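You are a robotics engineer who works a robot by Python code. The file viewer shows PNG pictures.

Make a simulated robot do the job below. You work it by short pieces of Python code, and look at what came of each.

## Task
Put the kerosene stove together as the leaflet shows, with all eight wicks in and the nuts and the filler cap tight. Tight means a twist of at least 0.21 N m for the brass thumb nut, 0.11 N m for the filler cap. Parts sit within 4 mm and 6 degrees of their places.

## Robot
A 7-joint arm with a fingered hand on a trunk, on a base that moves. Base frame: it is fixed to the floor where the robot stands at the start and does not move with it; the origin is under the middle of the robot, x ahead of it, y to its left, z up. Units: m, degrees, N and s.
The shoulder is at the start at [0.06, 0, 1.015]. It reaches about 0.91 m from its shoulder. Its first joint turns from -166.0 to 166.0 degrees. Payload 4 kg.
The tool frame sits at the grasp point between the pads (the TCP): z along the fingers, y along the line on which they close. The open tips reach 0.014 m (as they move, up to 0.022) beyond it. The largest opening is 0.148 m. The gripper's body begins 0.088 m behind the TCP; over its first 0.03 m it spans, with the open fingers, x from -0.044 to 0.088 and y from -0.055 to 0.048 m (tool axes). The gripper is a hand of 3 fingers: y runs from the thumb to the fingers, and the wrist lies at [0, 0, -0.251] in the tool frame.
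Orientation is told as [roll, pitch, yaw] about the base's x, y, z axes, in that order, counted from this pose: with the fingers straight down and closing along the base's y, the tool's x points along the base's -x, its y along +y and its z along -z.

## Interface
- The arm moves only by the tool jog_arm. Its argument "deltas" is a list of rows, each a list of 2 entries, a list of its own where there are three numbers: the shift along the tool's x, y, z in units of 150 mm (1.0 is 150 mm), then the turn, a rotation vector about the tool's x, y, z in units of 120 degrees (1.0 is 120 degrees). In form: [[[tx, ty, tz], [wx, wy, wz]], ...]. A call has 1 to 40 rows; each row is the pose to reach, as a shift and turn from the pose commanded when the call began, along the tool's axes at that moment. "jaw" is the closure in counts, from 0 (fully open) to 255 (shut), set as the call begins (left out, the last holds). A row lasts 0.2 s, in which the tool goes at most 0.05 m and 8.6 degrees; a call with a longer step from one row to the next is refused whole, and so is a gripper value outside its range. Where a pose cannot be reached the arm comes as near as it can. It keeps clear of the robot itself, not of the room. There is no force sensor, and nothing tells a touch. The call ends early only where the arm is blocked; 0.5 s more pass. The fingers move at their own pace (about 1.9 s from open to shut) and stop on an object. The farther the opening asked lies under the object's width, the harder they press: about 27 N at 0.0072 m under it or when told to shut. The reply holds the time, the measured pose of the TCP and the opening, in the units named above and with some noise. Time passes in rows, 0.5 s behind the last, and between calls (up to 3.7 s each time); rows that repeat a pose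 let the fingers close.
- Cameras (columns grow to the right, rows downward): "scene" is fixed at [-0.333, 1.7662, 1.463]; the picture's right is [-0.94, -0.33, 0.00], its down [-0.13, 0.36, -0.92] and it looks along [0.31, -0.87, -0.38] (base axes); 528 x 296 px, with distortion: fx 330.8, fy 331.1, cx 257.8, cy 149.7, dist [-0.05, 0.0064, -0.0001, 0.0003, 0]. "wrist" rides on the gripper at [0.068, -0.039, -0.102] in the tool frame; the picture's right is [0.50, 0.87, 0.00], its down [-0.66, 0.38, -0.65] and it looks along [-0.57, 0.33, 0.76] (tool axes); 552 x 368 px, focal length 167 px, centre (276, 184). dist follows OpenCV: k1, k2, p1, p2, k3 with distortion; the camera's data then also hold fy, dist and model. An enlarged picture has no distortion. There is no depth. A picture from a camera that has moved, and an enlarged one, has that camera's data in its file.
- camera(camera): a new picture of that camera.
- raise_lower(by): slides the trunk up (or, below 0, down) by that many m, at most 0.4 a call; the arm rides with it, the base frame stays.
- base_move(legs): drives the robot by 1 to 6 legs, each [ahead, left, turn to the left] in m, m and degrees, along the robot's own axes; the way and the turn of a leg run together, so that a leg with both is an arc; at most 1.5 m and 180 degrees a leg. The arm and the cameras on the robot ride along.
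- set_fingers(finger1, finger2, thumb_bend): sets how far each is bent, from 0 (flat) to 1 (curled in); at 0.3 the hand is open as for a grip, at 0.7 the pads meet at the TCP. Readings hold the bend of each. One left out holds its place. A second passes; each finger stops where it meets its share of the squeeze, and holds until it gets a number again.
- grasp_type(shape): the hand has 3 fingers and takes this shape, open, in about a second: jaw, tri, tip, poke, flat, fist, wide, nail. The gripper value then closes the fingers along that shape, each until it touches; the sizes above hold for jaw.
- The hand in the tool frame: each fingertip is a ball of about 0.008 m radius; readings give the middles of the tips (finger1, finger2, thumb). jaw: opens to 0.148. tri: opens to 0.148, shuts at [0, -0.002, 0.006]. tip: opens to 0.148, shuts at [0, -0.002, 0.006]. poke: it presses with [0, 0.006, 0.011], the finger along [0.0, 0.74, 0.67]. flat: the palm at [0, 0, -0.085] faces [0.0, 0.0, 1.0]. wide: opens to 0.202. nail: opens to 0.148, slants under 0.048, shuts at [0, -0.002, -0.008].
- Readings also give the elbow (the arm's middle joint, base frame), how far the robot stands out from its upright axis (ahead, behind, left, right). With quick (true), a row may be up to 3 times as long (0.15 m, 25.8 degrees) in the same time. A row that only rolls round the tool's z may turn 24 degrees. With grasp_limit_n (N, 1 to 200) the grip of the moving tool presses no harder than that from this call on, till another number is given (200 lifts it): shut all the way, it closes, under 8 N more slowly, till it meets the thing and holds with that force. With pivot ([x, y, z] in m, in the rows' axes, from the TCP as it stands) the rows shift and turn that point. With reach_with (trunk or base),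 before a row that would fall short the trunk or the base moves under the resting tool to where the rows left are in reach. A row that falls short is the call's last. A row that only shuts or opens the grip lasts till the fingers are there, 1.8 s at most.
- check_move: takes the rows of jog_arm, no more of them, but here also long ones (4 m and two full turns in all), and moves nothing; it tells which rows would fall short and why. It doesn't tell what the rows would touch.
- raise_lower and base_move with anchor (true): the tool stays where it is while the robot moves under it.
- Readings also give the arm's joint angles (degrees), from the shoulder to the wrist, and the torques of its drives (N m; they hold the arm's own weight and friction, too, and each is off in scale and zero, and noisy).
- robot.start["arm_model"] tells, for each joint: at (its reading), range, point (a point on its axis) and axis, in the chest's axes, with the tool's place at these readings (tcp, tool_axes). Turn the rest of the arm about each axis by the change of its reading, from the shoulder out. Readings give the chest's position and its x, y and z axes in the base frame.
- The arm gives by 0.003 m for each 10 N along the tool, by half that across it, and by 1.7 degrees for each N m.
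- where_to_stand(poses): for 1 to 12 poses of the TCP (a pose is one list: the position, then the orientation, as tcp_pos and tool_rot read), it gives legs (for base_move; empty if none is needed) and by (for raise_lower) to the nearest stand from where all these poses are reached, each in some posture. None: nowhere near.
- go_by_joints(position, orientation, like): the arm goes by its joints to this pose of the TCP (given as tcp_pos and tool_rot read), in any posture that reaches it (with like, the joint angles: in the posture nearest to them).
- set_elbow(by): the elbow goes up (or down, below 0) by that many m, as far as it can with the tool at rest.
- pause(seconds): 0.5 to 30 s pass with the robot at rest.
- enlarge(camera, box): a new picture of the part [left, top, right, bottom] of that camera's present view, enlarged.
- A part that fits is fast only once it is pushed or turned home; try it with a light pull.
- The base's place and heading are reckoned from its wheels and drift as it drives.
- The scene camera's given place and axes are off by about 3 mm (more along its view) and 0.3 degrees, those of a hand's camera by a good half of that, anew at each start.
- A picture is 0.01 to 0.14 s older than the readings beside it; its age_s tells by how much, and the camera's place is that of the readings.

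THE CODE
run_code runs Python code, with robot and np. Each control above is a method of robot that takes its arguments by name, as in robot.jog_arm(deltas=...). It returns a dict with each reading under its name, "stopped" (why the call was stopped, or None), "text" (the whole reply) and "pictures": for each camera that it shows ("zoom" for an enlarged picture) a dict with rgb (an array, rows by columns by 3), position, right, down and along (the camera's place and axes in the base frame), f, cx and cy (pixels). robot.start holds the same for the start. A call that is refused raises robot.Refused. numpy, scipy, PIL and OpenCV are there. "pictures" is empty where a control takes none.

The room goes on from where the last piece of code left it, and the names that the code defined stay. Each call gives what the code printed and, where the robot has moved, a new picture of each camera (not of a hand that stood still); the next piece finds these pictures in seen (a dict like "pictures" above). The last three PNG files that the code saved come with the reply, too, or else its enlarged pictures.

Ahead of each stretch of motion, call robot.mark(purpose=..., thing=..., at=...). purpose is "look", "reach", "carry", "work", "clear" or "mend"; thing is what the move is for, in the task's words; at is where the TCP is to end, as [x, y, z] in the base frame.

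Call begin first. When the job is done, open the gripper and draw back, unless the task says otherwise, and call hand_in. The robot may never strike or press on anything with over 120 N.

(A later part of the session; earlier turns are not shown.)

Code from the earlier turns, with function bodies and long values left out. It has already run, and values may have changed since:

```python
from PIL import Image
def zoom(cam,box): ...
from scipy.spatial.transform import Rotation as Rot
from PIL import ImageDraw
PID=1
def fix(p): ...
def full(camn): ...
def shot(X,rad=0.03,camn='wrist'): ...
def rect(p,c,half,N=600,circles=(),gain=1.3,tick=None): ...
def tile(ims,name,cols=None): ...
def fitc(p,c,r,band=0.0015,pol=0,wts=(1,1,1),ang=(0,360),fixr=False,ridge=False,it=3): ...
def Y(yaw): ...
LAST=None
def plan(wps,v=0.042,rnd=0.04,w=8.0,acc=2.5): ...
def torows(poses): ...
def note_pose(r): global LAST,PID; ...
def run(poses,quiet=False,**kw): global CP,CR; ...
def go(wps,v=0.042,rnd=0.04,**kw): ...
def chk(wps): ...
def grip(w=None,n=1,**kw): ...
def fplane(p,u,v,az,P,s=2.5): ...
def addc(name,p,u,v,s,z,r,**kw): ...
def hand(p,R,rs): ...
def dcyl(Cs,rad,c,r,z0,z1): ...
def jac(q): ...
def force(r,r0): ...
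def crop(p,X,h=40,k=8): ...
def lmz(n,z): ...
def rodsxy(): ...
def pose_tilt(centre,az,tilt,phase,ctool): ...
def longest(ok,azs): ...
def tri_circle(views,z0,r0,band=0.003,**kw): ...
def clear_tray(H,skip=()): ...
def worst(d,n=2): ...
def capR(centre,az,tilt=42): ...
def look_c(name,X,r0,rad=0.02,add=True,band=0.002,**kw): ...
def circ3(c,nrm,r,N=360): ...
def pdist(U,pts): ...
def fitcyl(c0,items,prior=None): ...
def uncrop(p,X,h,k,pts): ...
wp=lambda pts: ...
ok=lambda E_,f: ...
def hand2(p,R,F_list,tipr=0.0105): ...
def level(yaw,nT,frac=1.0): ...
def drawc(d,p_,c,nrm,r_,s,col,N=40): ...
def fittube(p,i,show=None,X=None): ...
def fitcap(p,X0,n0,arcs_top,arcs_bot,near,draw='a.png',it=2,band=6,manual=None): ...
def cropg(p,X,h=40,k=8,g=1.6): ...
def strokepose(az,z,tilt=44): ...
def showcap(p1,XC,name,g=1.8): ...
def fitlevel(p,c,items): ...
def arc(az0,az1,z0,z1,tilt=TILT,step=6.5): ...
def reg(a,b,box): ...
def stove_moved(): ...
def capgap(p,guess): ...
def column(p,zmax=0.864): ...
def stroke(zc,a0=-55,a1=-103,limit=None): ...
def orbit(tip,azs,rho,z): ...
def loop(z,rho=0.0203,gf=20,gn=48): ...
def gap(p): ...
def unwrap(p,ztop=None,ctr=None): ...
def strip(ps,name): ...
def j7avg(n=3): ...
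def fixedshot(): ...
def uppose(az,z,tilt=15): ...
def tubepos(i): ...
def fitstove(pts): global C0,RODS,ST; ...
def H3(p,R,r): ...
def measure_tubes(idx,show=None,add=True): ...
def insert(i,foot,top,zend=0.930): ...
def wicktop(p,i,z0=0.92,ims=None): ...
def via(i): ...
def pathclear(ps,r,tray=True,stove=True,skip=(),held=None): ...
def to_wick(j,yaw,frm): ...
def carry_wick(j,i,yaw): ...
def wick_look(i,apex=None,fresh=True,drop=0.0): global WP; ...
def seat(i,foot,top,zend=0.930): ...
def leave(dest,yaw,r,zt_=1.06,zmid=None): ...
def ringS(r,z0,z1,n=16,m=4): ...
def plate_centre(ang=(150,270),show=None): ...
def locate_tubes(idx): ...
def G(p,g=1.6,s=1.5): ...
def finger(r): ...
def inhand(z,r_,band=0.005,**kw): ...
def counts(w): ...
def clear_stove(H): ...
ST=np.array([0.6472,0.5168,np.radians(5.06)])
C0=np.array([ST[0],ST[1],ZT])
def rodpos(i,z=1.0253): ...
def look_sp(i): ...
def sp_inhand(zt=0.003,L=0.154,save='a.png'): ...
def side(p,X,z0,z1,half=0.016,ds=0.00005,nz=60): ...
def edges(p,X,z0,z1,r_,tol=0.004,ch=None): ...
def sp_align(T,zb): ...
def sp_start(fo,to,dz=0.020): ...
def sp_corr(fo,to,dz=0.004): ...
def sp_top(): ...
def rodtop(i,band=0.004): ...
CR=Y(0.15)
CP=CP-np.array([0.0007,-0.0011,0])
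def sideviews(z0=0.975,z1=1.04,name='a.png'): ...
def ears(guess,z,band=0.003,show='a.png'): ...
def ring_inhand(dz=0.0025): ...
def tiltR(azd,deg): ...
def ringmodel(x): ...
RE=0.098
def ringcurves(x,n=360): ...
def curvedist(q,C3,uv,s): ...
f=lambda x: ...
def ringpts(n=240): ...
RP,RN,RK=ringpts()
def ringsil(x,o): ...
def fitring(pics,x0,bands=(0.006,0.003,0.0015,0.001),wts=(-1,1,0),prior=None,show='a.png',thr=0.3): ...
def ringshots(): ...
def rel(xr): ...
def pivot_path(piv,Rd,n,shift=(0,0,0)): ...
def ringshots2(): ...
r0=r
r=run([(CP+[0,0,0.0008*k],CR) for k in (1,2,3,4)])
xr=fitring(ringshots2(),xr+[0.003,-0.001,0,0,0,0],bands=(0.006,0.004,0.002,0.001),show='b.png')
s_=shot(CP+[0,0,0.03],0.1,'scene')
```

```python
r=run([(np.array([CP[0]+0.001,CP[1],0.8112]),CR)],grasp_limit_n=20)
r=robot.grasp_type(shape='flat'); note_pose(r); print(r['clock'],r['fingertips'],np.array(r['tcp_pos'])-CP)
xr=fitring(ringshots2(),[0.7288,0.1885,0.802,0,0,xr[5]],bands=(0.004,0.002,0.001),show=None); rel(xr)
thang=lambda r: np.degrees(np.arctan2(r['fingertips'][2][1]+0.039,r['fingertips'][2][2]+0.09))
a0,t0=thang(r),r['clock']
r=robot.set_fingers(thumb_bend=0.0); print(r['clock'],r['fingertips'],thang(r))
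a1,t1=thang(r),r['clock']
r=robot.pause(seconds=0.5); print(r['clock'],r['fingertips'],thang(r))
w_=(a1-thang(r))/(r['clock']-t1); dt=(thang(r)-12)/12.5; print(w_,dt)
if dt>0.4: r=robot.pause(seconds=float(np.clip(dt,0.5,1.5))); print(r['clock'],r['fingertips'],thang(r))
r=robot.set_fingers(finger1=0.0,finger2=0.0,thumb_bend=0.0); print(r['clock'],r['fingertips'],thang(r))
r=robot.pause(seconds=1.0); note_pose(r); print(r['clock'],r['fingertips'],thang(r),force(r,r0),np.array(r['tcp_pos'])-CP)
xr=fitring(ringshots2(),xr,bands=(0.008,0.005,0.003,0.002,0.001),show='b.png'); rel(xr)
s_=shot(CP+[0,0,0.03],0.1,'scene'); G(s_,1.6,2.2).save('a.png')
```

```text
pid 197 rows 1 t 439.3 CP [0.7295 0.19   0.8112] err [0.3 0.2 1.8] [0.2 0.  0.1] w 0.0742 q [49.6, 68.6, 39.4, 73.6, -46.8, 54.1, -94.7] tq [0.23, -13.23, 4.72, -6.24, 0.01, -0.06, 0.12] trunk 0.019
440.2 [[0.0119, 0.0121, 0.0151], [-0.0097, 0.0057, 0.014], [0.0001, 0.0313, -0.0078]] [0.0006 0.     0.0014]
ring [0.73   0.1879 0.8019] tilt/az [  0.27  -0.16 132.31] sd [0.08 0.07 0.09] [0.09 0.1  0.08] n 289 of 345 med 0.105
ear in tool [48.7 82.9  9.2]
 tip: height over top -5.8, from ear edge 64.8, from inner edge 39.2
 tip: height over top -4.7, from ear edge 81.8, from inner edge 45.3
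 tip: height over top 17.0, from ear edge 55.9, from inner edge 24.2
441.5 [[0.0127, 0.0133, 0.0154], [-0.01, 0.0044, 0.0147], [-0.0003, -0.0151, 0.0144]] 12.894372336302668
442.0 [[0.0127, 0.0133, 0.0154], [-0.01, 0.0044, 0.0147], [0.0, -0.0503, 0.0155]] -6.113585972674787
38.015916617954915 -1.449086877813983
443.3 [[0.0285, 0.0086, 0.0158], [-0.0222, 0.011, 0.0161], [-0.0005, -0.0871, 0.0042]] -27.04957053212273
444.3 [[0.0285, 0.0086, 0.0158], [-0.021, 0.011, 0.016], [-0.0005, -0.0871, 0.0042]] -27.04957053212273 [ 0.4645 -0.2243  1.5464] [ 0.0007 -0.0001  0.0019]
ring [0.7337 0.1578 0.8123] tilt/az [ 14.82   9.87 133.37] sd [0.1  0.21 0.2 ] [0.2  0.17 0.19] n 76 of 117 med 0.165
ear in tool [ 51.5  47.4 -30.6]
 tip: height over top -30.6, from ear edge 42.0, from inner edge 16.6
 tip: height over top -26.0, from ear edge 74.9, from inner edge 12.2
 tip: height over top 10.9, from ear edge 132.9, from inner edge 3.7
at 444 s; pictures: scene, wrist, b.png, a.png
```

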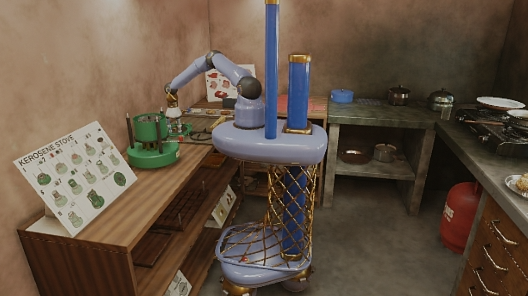

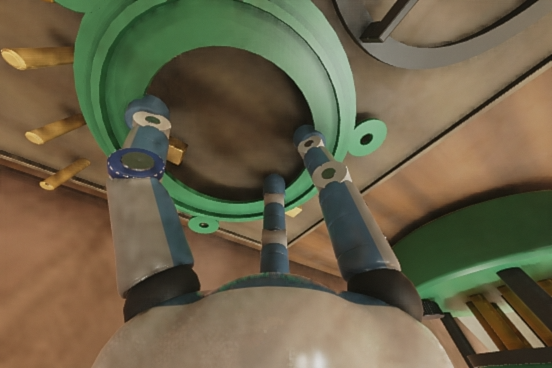

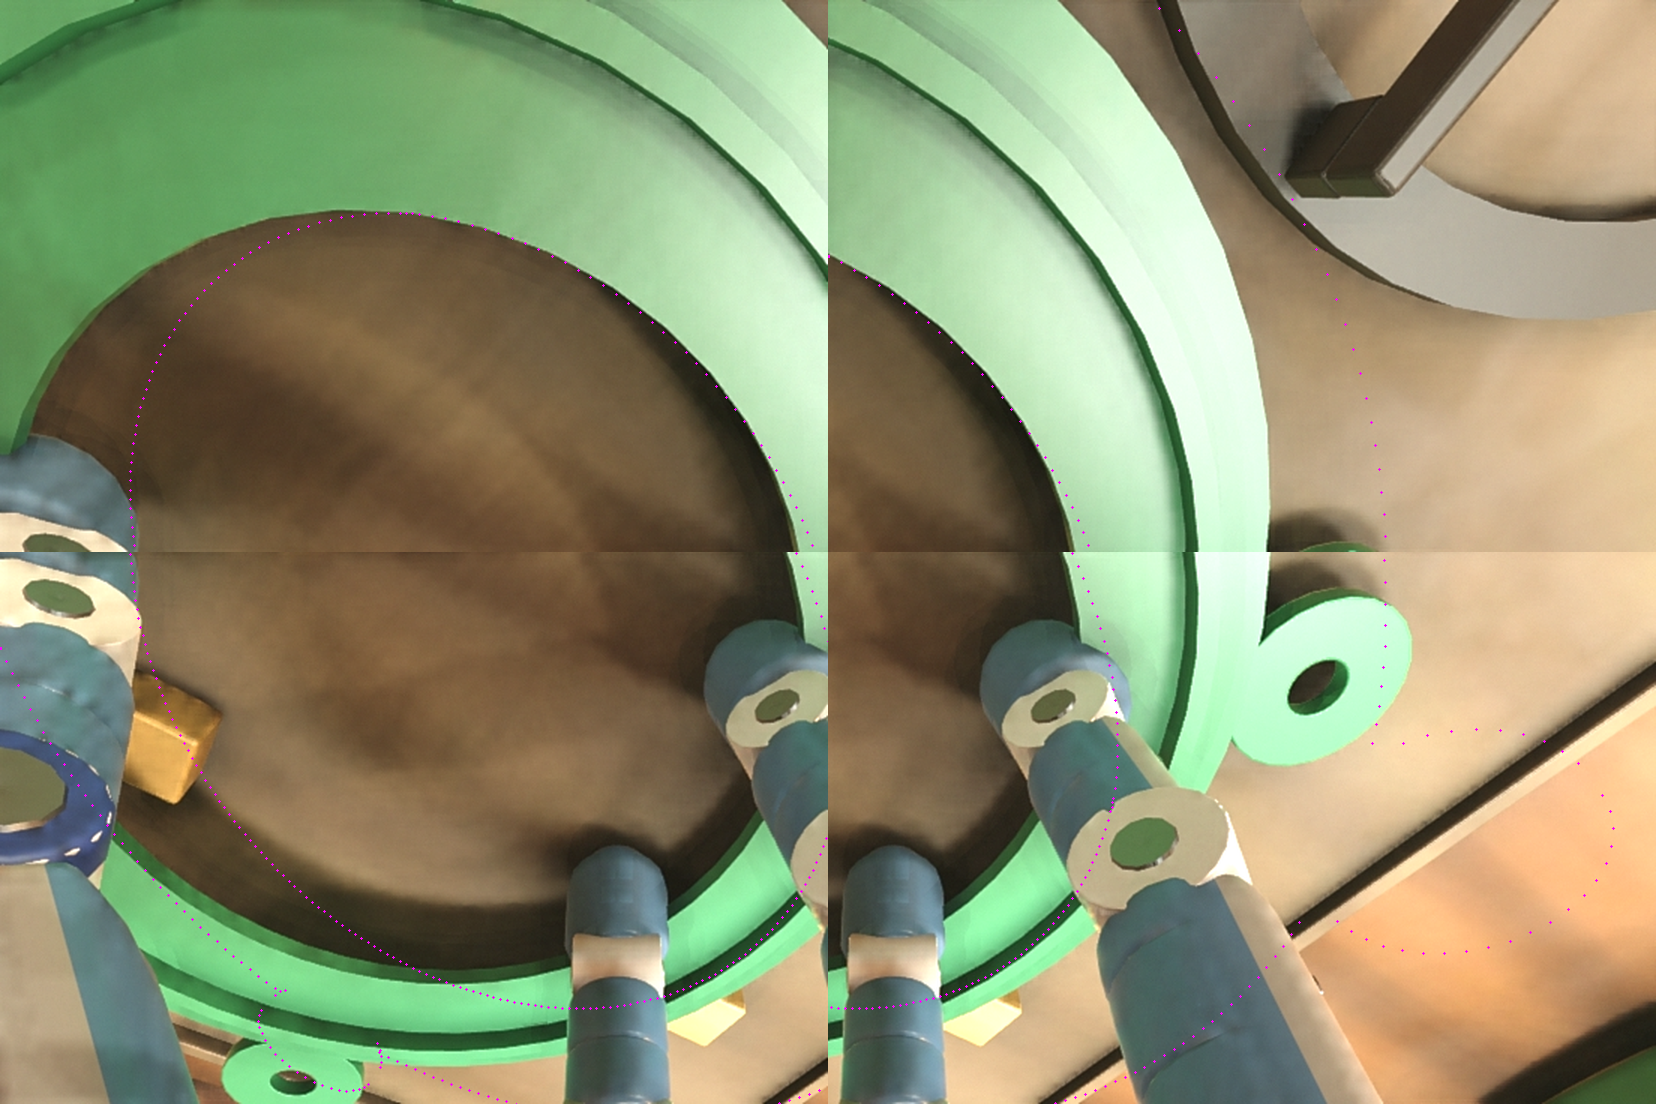

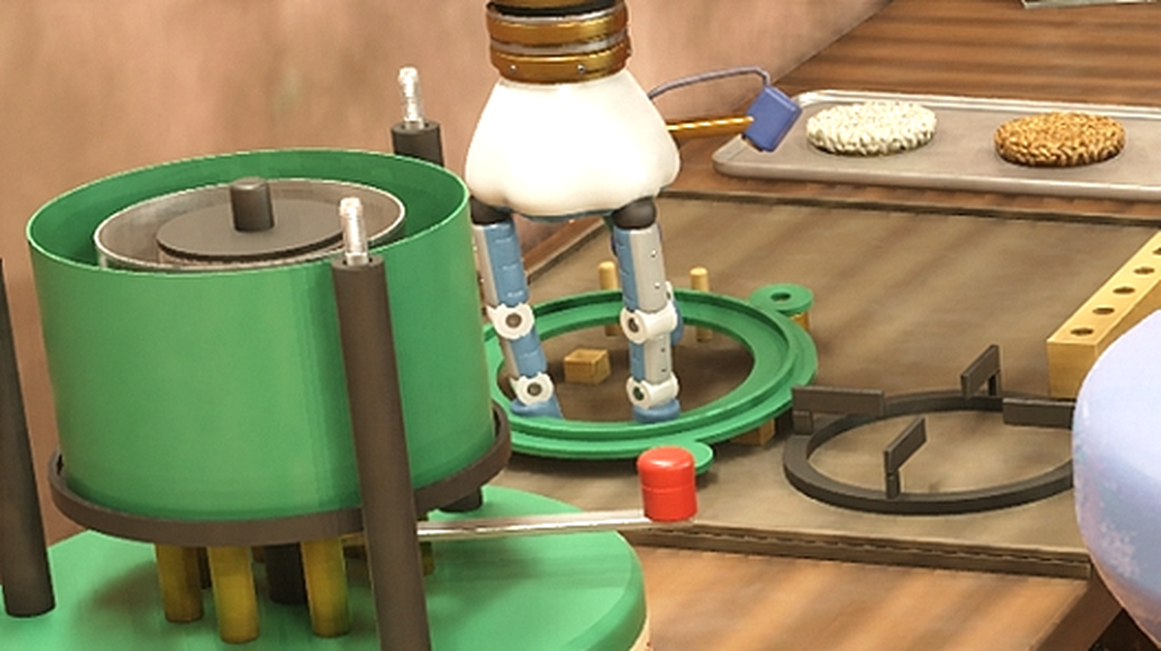

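```python
def ringshots3():
    out=[]
    for b in ([50,0,230,120],[210,0,390,120],[60,115,240,235],[220,115,400,235]):
        p=zoom('wrist',b); p['pid']=PID; out.append(p)
    return out
d_=np.radians(282.5); t_=np.radians(-7)*np.cross([0,0,1],[np.cos(d_),np.sin(d_),0])
x0=[CP[0]+0.036*np.cos(d_),CP[1]+0.036*np.sin(d_),0.809,t_[0],t_[1],np.radians(132)]
xr=fitring(ringshots3(),x0,bands=(0.008,0.005,0.003,0.002,0.001),show='b.png'); rel(xr)
c,R=ringmodel(xr); print([np.round(c+R@(RE*np.array([np.cos(k*2*np.pi/3),np.sin(k*2*np.pi/3),0])),4) for k in range(3)], R[:,2])
s_=shot(np.array([0.74,0.07,0.81]),0.04,'scene'); cropg(s_,[0.73,0.06,0.81],70,6,1.6).save('a.png')
```

```text
ring [0.7352 0.1562 0.8078] tilt/az [ -5.22  -3.4  134.11] sd [0.1  0.11 0.07] [0.11 0.07 0.07] n 258 of 300 med 0.104
ear in tool [52.9 48.7 13.8]
 tip: height over top -7.0, from ear edge 31.5, from inner edge 6.2
 tip: height over top -8.8, from ear edge 67.5, from inner edge 6.3
 tip: height over top -6.3, from ear edge 131.1, from inner edge 5.1
[array([0.6673, 0.2261, 0.7974]), array([0.7082, 0.0623, 0.8148]), array([0.8301, 0.1803, 0.8113])] [-0.0592  0.0909  0.9941]
at 444 s; pictures: b.png, a.png
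```

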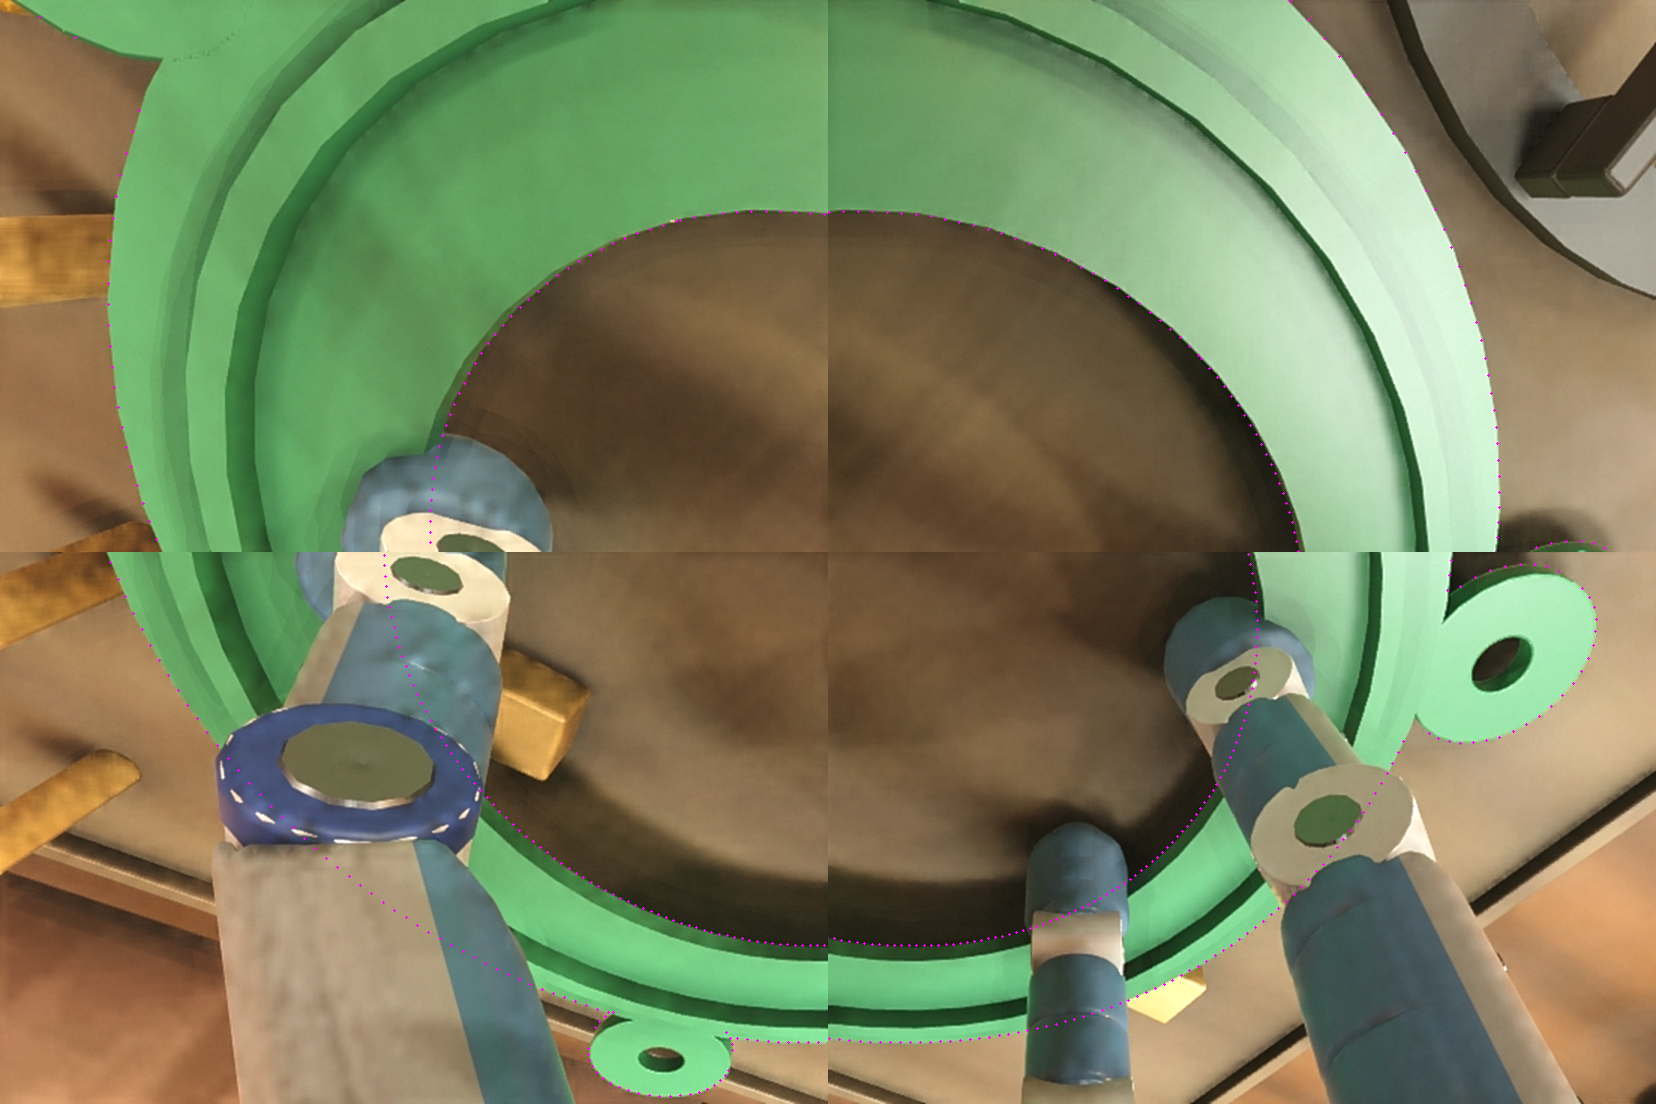

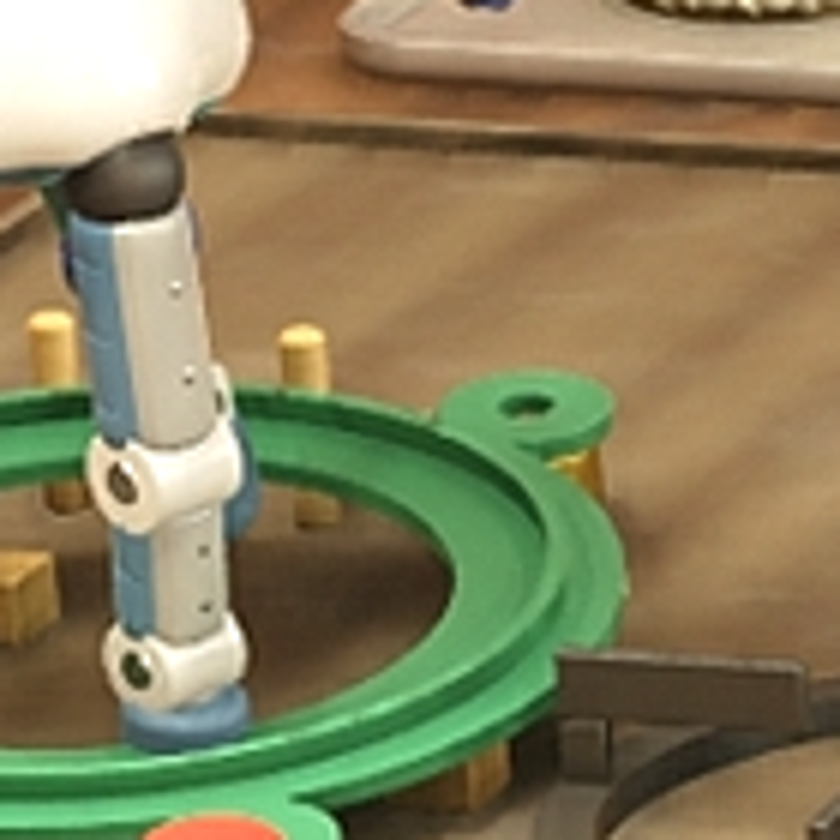

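```python
def inhandT(xr):
    c,R=ringmodel(xr); return CR.T@(c-CP),CR.T@R
def hand_for(c,azd,Tih):
    R=Rot.from_rotvec([0,0,np.radians(azd)]).as_matrix(); Rh=R@Tih[1].T; return np.array(c)-Rh@Tih[0],Rh
def ringx(Tih):
    c=CP+CR@Tih[0]; R=CR@Tih[1]; n=R[:,2]; rv=np.cross([0,0,1],n); rv=rv/np.linalg.norm(rv)*np.arcsin(np.linalg.norm(rv)) if np.linalg.norm(rv)>1e-9 else rv
    Rz=Rot.from_rotvec(rv).as_matrix().T@R; return np.array([*c,rv[0],rv[1],np.arctan2(Rz[1,0],Rz[0,0])])
def slip(Ta,Tb): print('slip mm',np.round((Tb[0]-Ta[0])*1e3,2),'deg',np.round(np.degrees(Rot.from_matrix(Tb[1]@Ta[1].T).as_rotvec()),2))
TI=inhandT(xr); P_,R_=hand_for([xr[0],xr[1],0.835],134.1,TI)
r=go([(P_,R_,0.007)]); print(r['fingertips'],force(r,r0))
xr=fitring(ringshots3(),ringx(TI),bands=(0.006,0.003,0.002,0.001),show='b.png'); rel(xr); TI2=inhandT(xr); slip(TI,TI2)
```

```text
pid 200 rows 6 t 445.9 CP [0.7298 0.1895 0.8418] err [2.1 0.1 1.5] [-0.2  0.1  0.1] w 0.0861 q [50.7, 69.5, 43.0, 66.7, -41.2, 63.8, -101.2] tq [0.0, -14.73, 5.21, -6.23, 0.2, 0.24, 0.08] trunk 0.019
[[0.0283, 0.0099, 0.0156], [-0.021, 0.011, 0.016], [-0.0005, -0.0871, 0.0042]] [ 0.4227  0.0478 -3.0427]
ring [0.7351 0.1564 0.8356] tilt/az [  0.05   0.48 134.16] sd [0.09 0.09 0.1 ] [0.11 0.08 0.07] n 194 of 285 med 0.161
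ear in tool [53.1 49.  12.6]
 tip: height over top -7.6, from ear edge 30.8, from inner edge 5.5
 tip: height over top -9.4, from ear edge 67.8, from inner edge 6.4
 tip: height over top -6.8, from ear edge 131.4, from inner edge 4.9
slip mm [ 0.09  0.27 -0.61] deg [-0.15  0.46 -0.01]
at 446 s; pictures: scene, wrist, b.png
```

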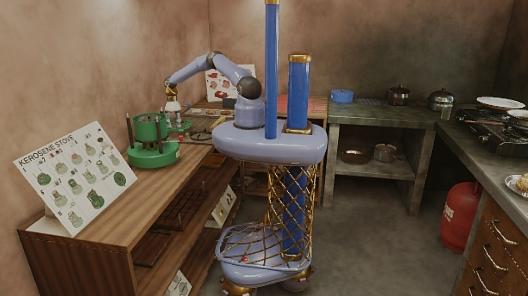

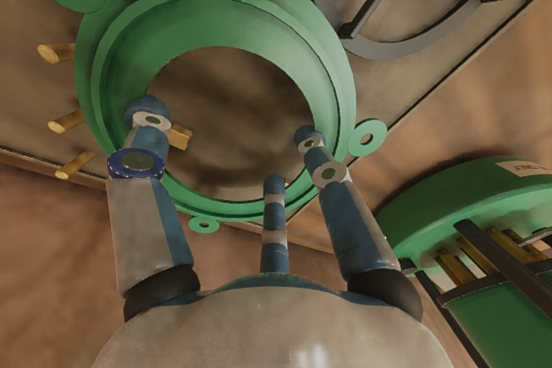

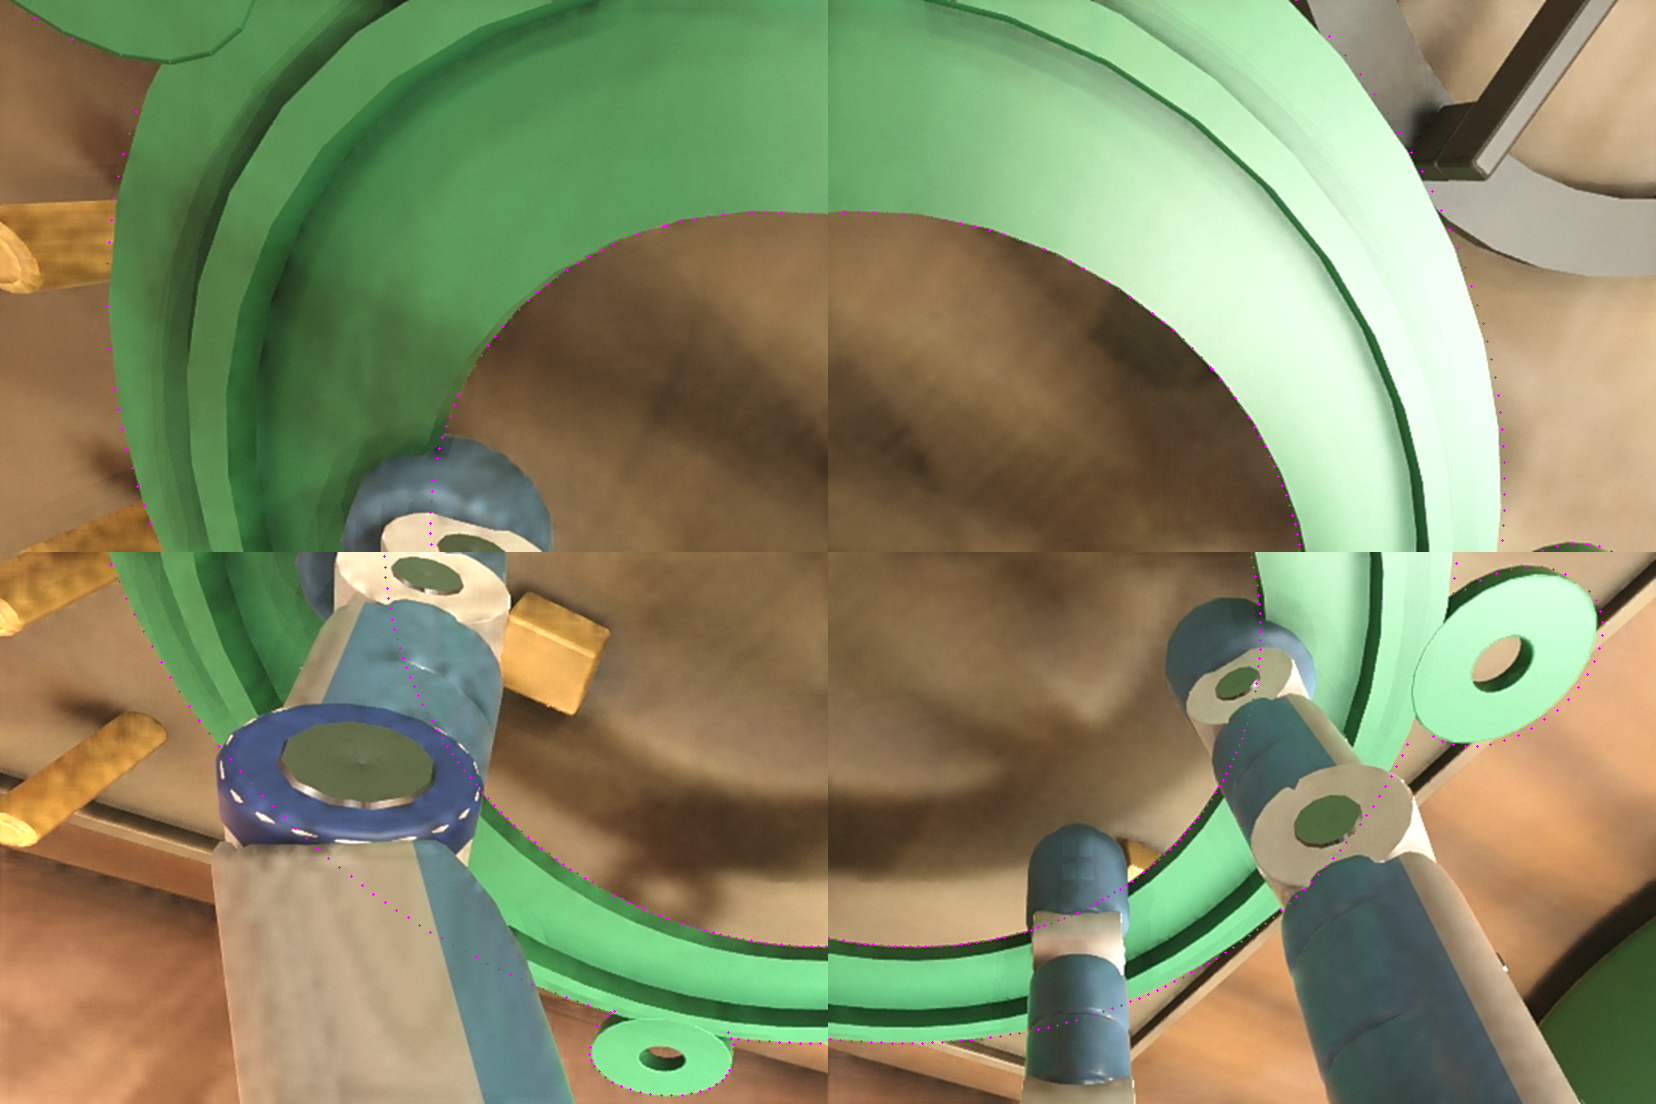

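```python
AZR=np.degrees(ST[2])+22.5+120; print(AZR)
TIm=TI
w1=hand_for([0.732,0.17,0.93],137,TIm); w2=hand_for([0.70,0.27,1.065],142,TIm); w3=hand_for([0.6472,0.5168,1.065],AZR,TIm); w4=hand_for([0.6472,0.5168,1.055],AZR,TIm)
wps=[(*w1,0.025),(*w2,0.032),(*w3,0.032),(*w4,0.008)]
ps=plan(wps,rnd=0.05); t=chk(wps); print(len(ps),t[:100])
cl=[]
for P_,R_ in ps:
    X=np.vstack([RP,RP-[0,0,0.004],np.array([[0.05*np.cos(a),0.05*np.sin(a),-0.018] for a in np.linspace(0,6.28,24)])])@(R_@TIm[1]).T+P_+R_@TIm[0]
    d=clear_stove((X,np.full(len(X),0.0005))); cl.append(round(min(d.values())*1e3))
print(cl)
assert 'every row' in t and min(cl)>8
robot.mark(purpose='carry',thing='top ring',at=[float(x) for x in hand_for([0.6472,0.5168,1.009],AZR,TIm)[0]])
r=run(ps); print(r['fingertips'])
pics=ringshots3()
tile([G(p,1.3,1.5) for p in pics],'b.png',2)
s_=shot(np.array([*C0[:2],1.03]),0.12,'scene'); G(s_,1.5,2.5).save('a.png')
```

```text
147.56
20 every row is in reach
fingertips at the last pose, as now bent (base frame): [[0.604, 0.545, 1.048],
[39, 53, 53, 54, 56, 59, 62, 66, 69, 65, 44, 34, 20, 24, 28, 20, 31, 34, 28, 26]
pid 201 rows 20 t 450.2 CP [0.6342 0.548  1.0618] err [ 0.1 -0.5  0.4] [-0.2  0.3  0. ] w 0.0866 q [28.6, 39.0, 58.8, 89.3, -28.1, 72.1, -73.4] tq [0.42, -10.48, 5.04, -7.48, 0.28, 0.14, 0.02] trunk 0.019
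[[0.0276, 0.0104, 0.0173], [-0.021, 0.011, 0.016], [-0.0005, -0.0871, 0.0042]]
at 450 s; pictures: scene, wrist, b.png, a.png
```

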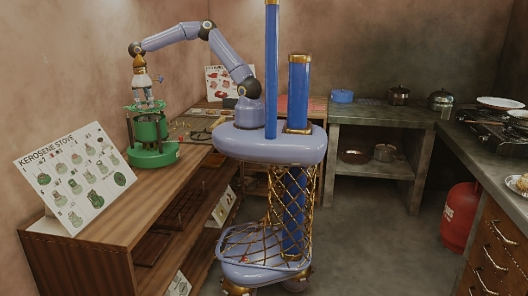

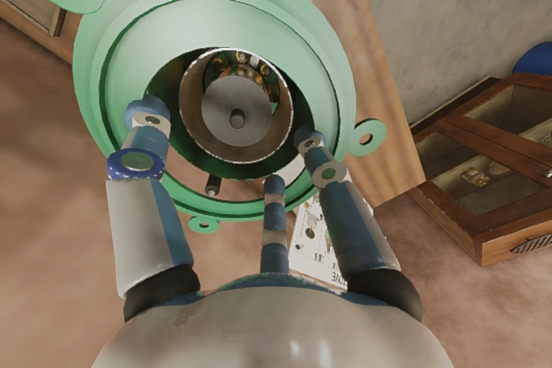

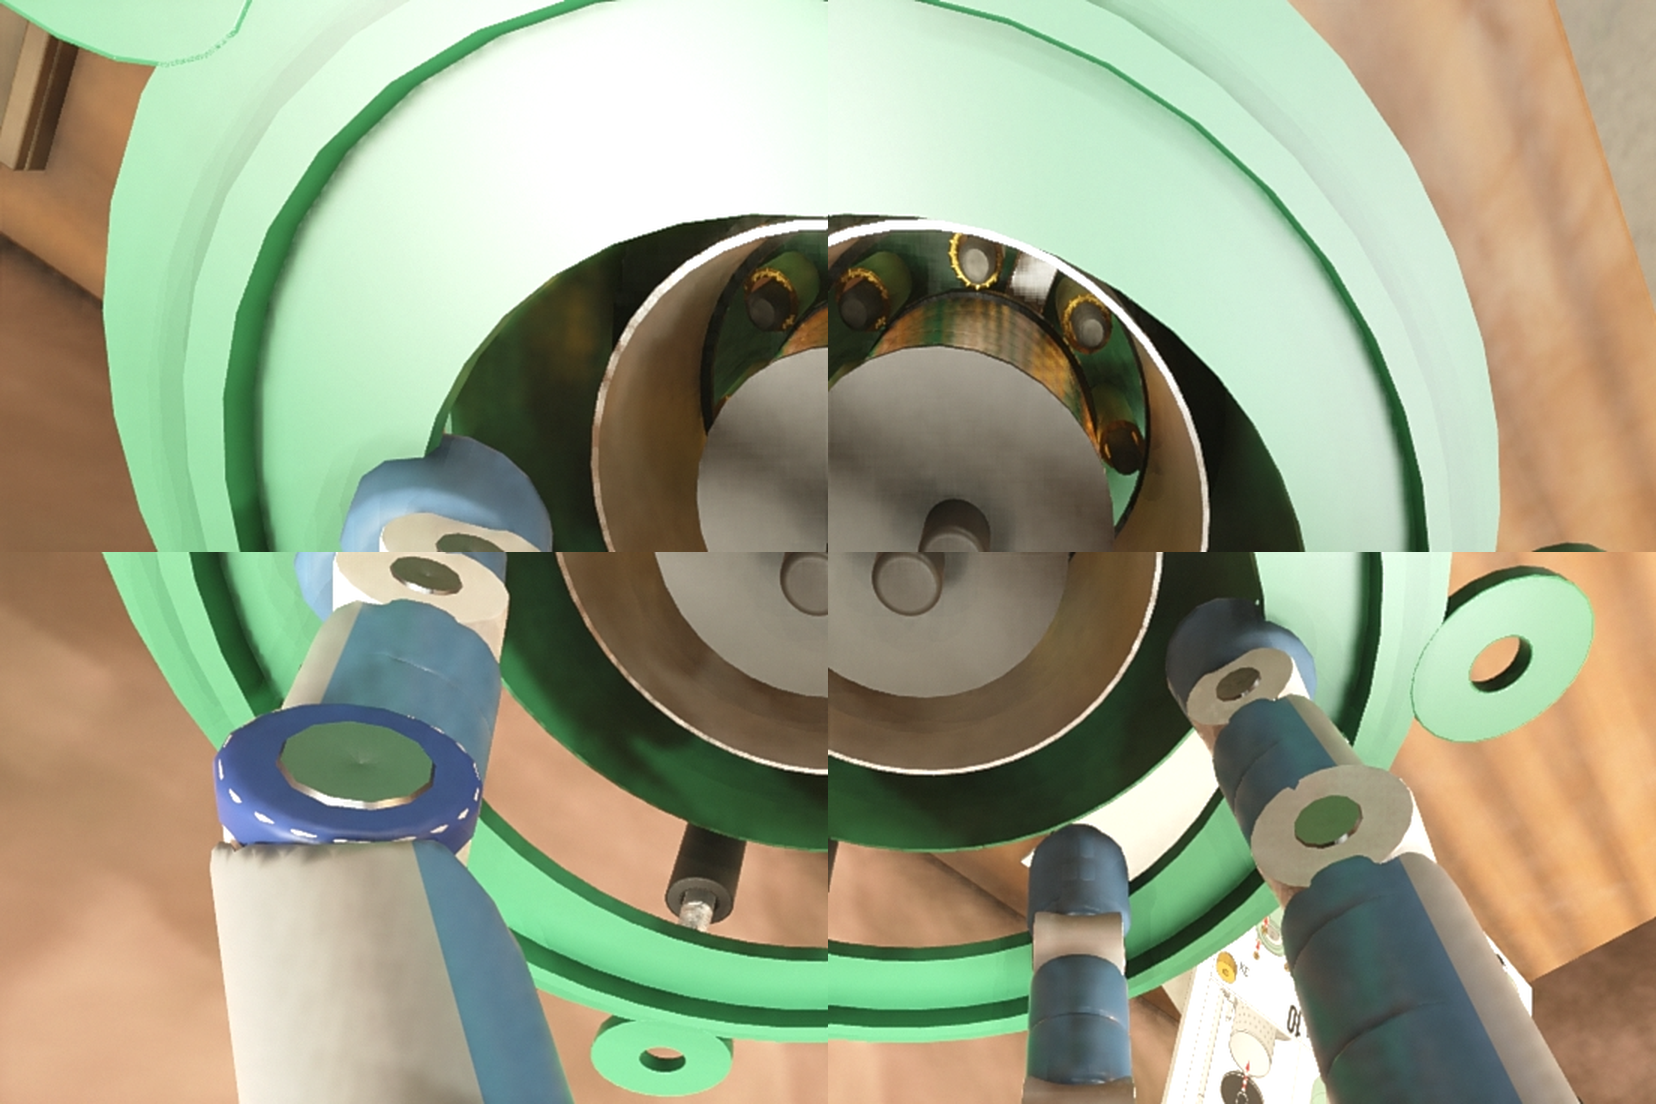

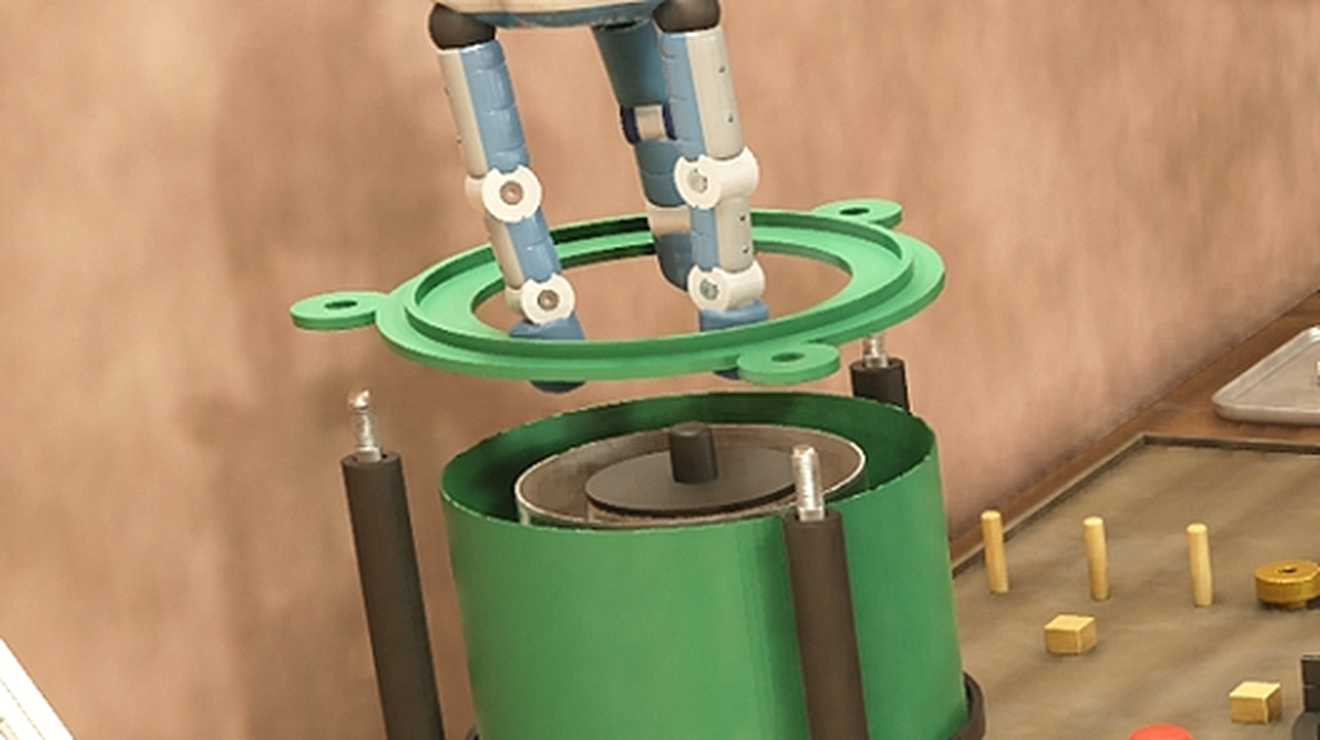

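```python
xr=fitring(pics,ringx(TI),bands=(0.003,0.002,0.001),show=None); TI3=inhandT(xr); slip(TI,TI3)
def holes_of(xr):
    c,R=ringmodel(xr); H=[c+R@(RE*np.array([np.cos(k*2*np.pi/3),np.sin(k*2*np.pi/3),0])) for k in range(3)]; return {2:H[0],3:H[1],1:H[2]}
Hs=holes_of(xr); ims=[]
for i in (1,2):
    p=shot(Hs[i],0.016); c,rr,e,n=fitc(p,Hs[i],0.0049,band=0.002,pol=1,wts=(0,1,0)); c2,r2,e2,n2=fitc(p,c,0.0149,band=0.001,pol=-1,wts=(-0.5,1,0)); print(i,'hole-model',(c-Hs[i])*1e3,rr,n,(c2-Hs[i])*1e3,r2,n2,'hole-rod',(c-rodpos(i))[:2]*1e3)
    ims.append(rect(p,Hs[i],0.019,N=500,circles=[(*c[:2],rr)],gain=1.1,tick=0.001))
p=shot(np.array([*C0[:2],0.9935]),0.06); cs,rs,e,n=fitc(p,[0.6478,0.5164,0.9935],0.0532,band=0.003,pol=1,ridge=True); o=fix(p)['position']; print('sleeve',cs,rs,n,'scaled',o+(cs-o)*0.05325/rs)
p=shot(rodpos(1,1.003),0.014); ims.append(rect(p,rodpos(1,1.003),0.019,N=500,circles=[(*rodpos(1)[:2],0.004),(*rodpos(1)[:2],0.009)],gain=1.8,tick=0.001))
print('rod1 lateral',edges(p,rodpos(1),1.006,1.014,0.004))
tile(ims,'a.png')
def scene_ears(z0=0.995,z1=1.065,name='b.png'):
    ims=[]
    for i in (1,2,3):
        s_=shot(rodpos(i),0.02,'scene'); I,s,z,e=side(s_,rodpos(i),z0,z1,half=0.02,ds=0.00008,nz=int((z1-z0)/0.00008)); im=Image.fromarray(np.clip(I*1.5,0,255).astype(np.uint8)); d=ImageDraw.Draw(im)
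        for zz in np.arange(z0,z1,0.005): y=(z1-zz)/0.00008; d.line([0,y,12,y],fill=(255,255,0)); d.text((14,y-5),'%.3f'%zz,fill=(255,255,0))
        for y in range(0,im.height,16): d.line([250,y,250,y+3],fill=(255,0,255))
        ims.append(im); print(i,e)
    tile(ims,name)
scene_ears()
```

```text
ring [0.6473 0.5186 1.0558] tilt/az [ -1.85  -0.05 147.07] sd [0.13 0.19 0.11] [0.17 0.1  0.13] n 160 of 222 med 0.148
slip mm [-0.83  1.65 -0.66] deg [1.67 0.7  0.62]
1 hole-model [-0.0115 -0.1874  0.    ] 0.004909169899850311 120 [-0.0082 -0.2257  0.    ] 0.01494347667974524 96 hole-rod [0.0984 0.6631]
2 hole-model [-0.7138 -1.8128  0.    ] 0.005116368834162077 110 [-0.8132 -1.6192  0.    ] 0.014898469217103473 97 hole-rod [0.156  0.4416]
sleeve [0.6479 0.516  0.9935] 0.053348463194467295 115 scaled [0.6478 0.516  0.9938]
rod1 lateral (np.float64(0.00019999999999993807), np.float64(0.008099999999999994), array([ 0.5385, -0.8426]))
1 [-0.7482 -0.6635]
2 [-0.8001 -0.5998]
3 [-0.81   -0.5865]
at 450 s; pictures: a.png, b.png
```

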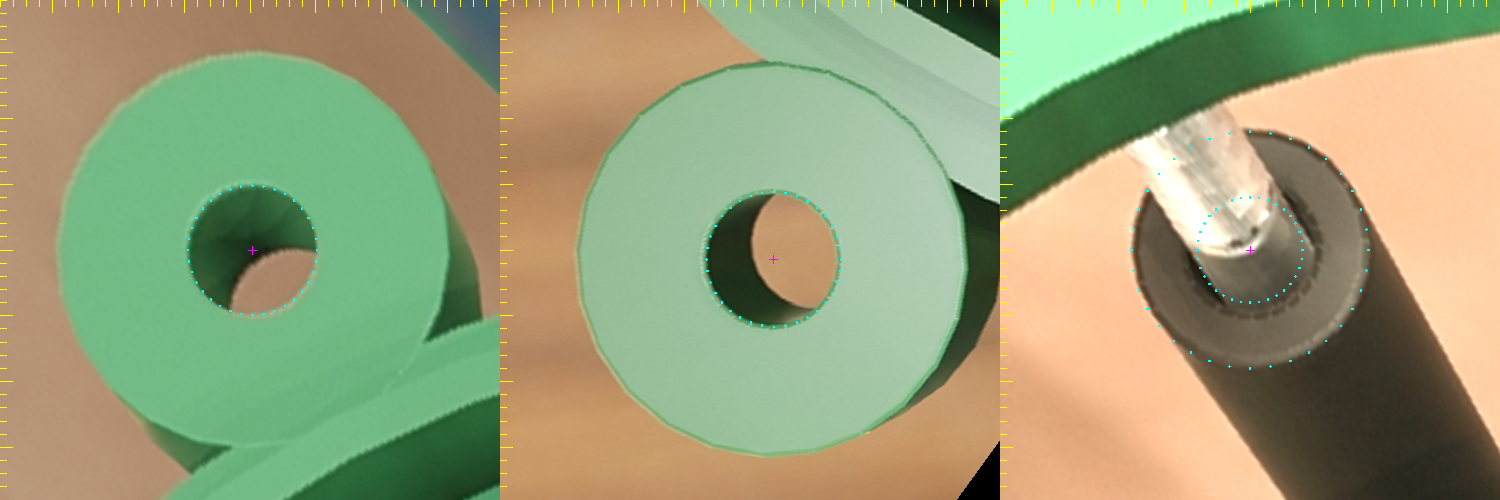

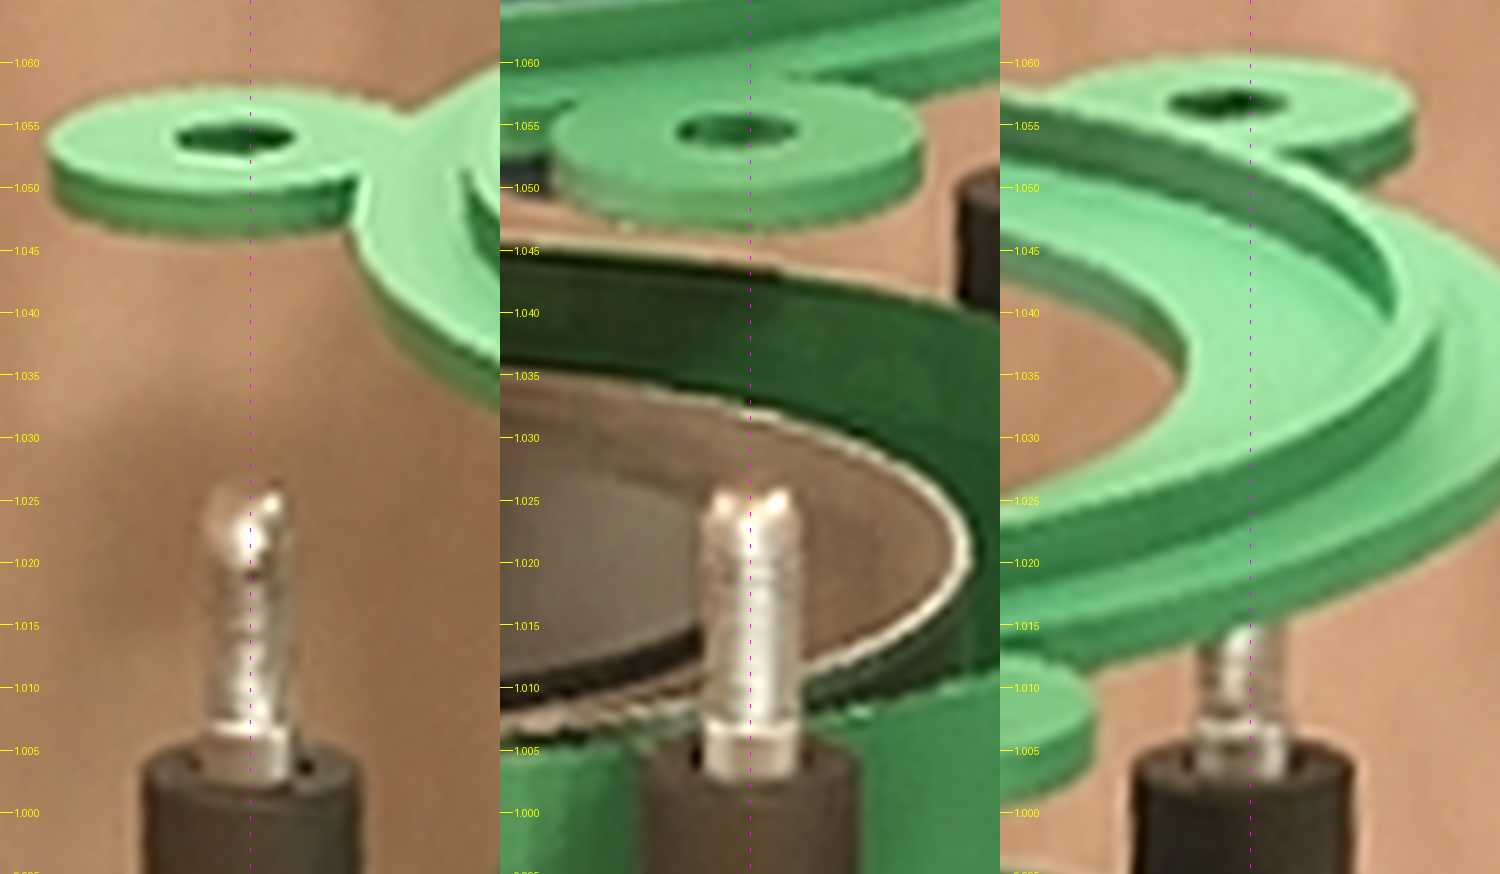

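```python
piv=np.array([0.6475,0.518,1.055]); Rd=Rot.from_rotvec(np.radians([0.9,0.1,0])).as_matrix()
r=run(pivot_path(piv,Rd,5,shift=(-0.0004,-0.0012,-0.0232))); print(r['fingertips'])
def ring_check(ztop):
    ims=[]
    p=shot(np.array([*C0[:2],0.9935]),0.06); cs,rs,e,n=fitc(p,[0.6478,0.5164,0.9935],0.0532,band=0.003,pol=1,ridge=True); o=fix(p)['position']; cs2=o+(cs-o)*0.05325/rs; off=cs2-[0.6478,0.5164,0.9938]; print('stove off',off*1e3,n)
    for i in (1,2):
        H=rodpos(i,ztop)+off; p=shot(H,0.016); c,rr,e,n=fitc(p,H,0.0049,band=0.002,pol=1,wts=(0,1,0)); c2,r2,e2,n2=fitc(p,c,0.0149,band=0.001,pol=-1,wts=(-0.5,1,0)); print(i,'hole-rod',(c-H)[:2]*1e3,round(rr,5),n,(c2-H)[:2]*1e3,round(r2,5),n2)
        ims.append(rect(p,H,0.019,N=600,circles=[(*H[:2],0.005),(*H[:2],0.015)],gain=1.1,tick=0.001))
    tile(ims,'a.png')
ring_check(1.0318); scene_ears(0.995,1.045)
```

```text
pid 202 rows 5 t 451.5 CP [0.6338 0.5466 1.039 ] err [1.  1.7 1. ] [-0.2 -0.2  0. ] w 0.0866 q [29.3, 40.1, 58.0, 92.1, -28.8, 68.2, -73.3] tq [-0.13, -10.05, 4.7, -7.79, 0.19, 0.14, 0.11] trunk 0.019
[[0.0276, 0.0104, 0.0173], [-0.021, 0.011, 0.016], [-0.0005, -0.0871, 0.0042]]
stove off [-0.1377 -0.2799 -1.16  ] 90
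1 hole-rod [1.2929 0.7229] 0.00499 109 [1.3065 0.7064] 0.01517 98
2 hole-rod [-0.4683  0.5342] 0.00521 105 [-0.5746  0.7567] 0.01514 99
1 [-0.7482 -0.6635]
2 [-0.8001 -0.5998]
3 [-0.81   -0.5865]
at 452 s; pictures: scene, wrist, a.png, b.png
```

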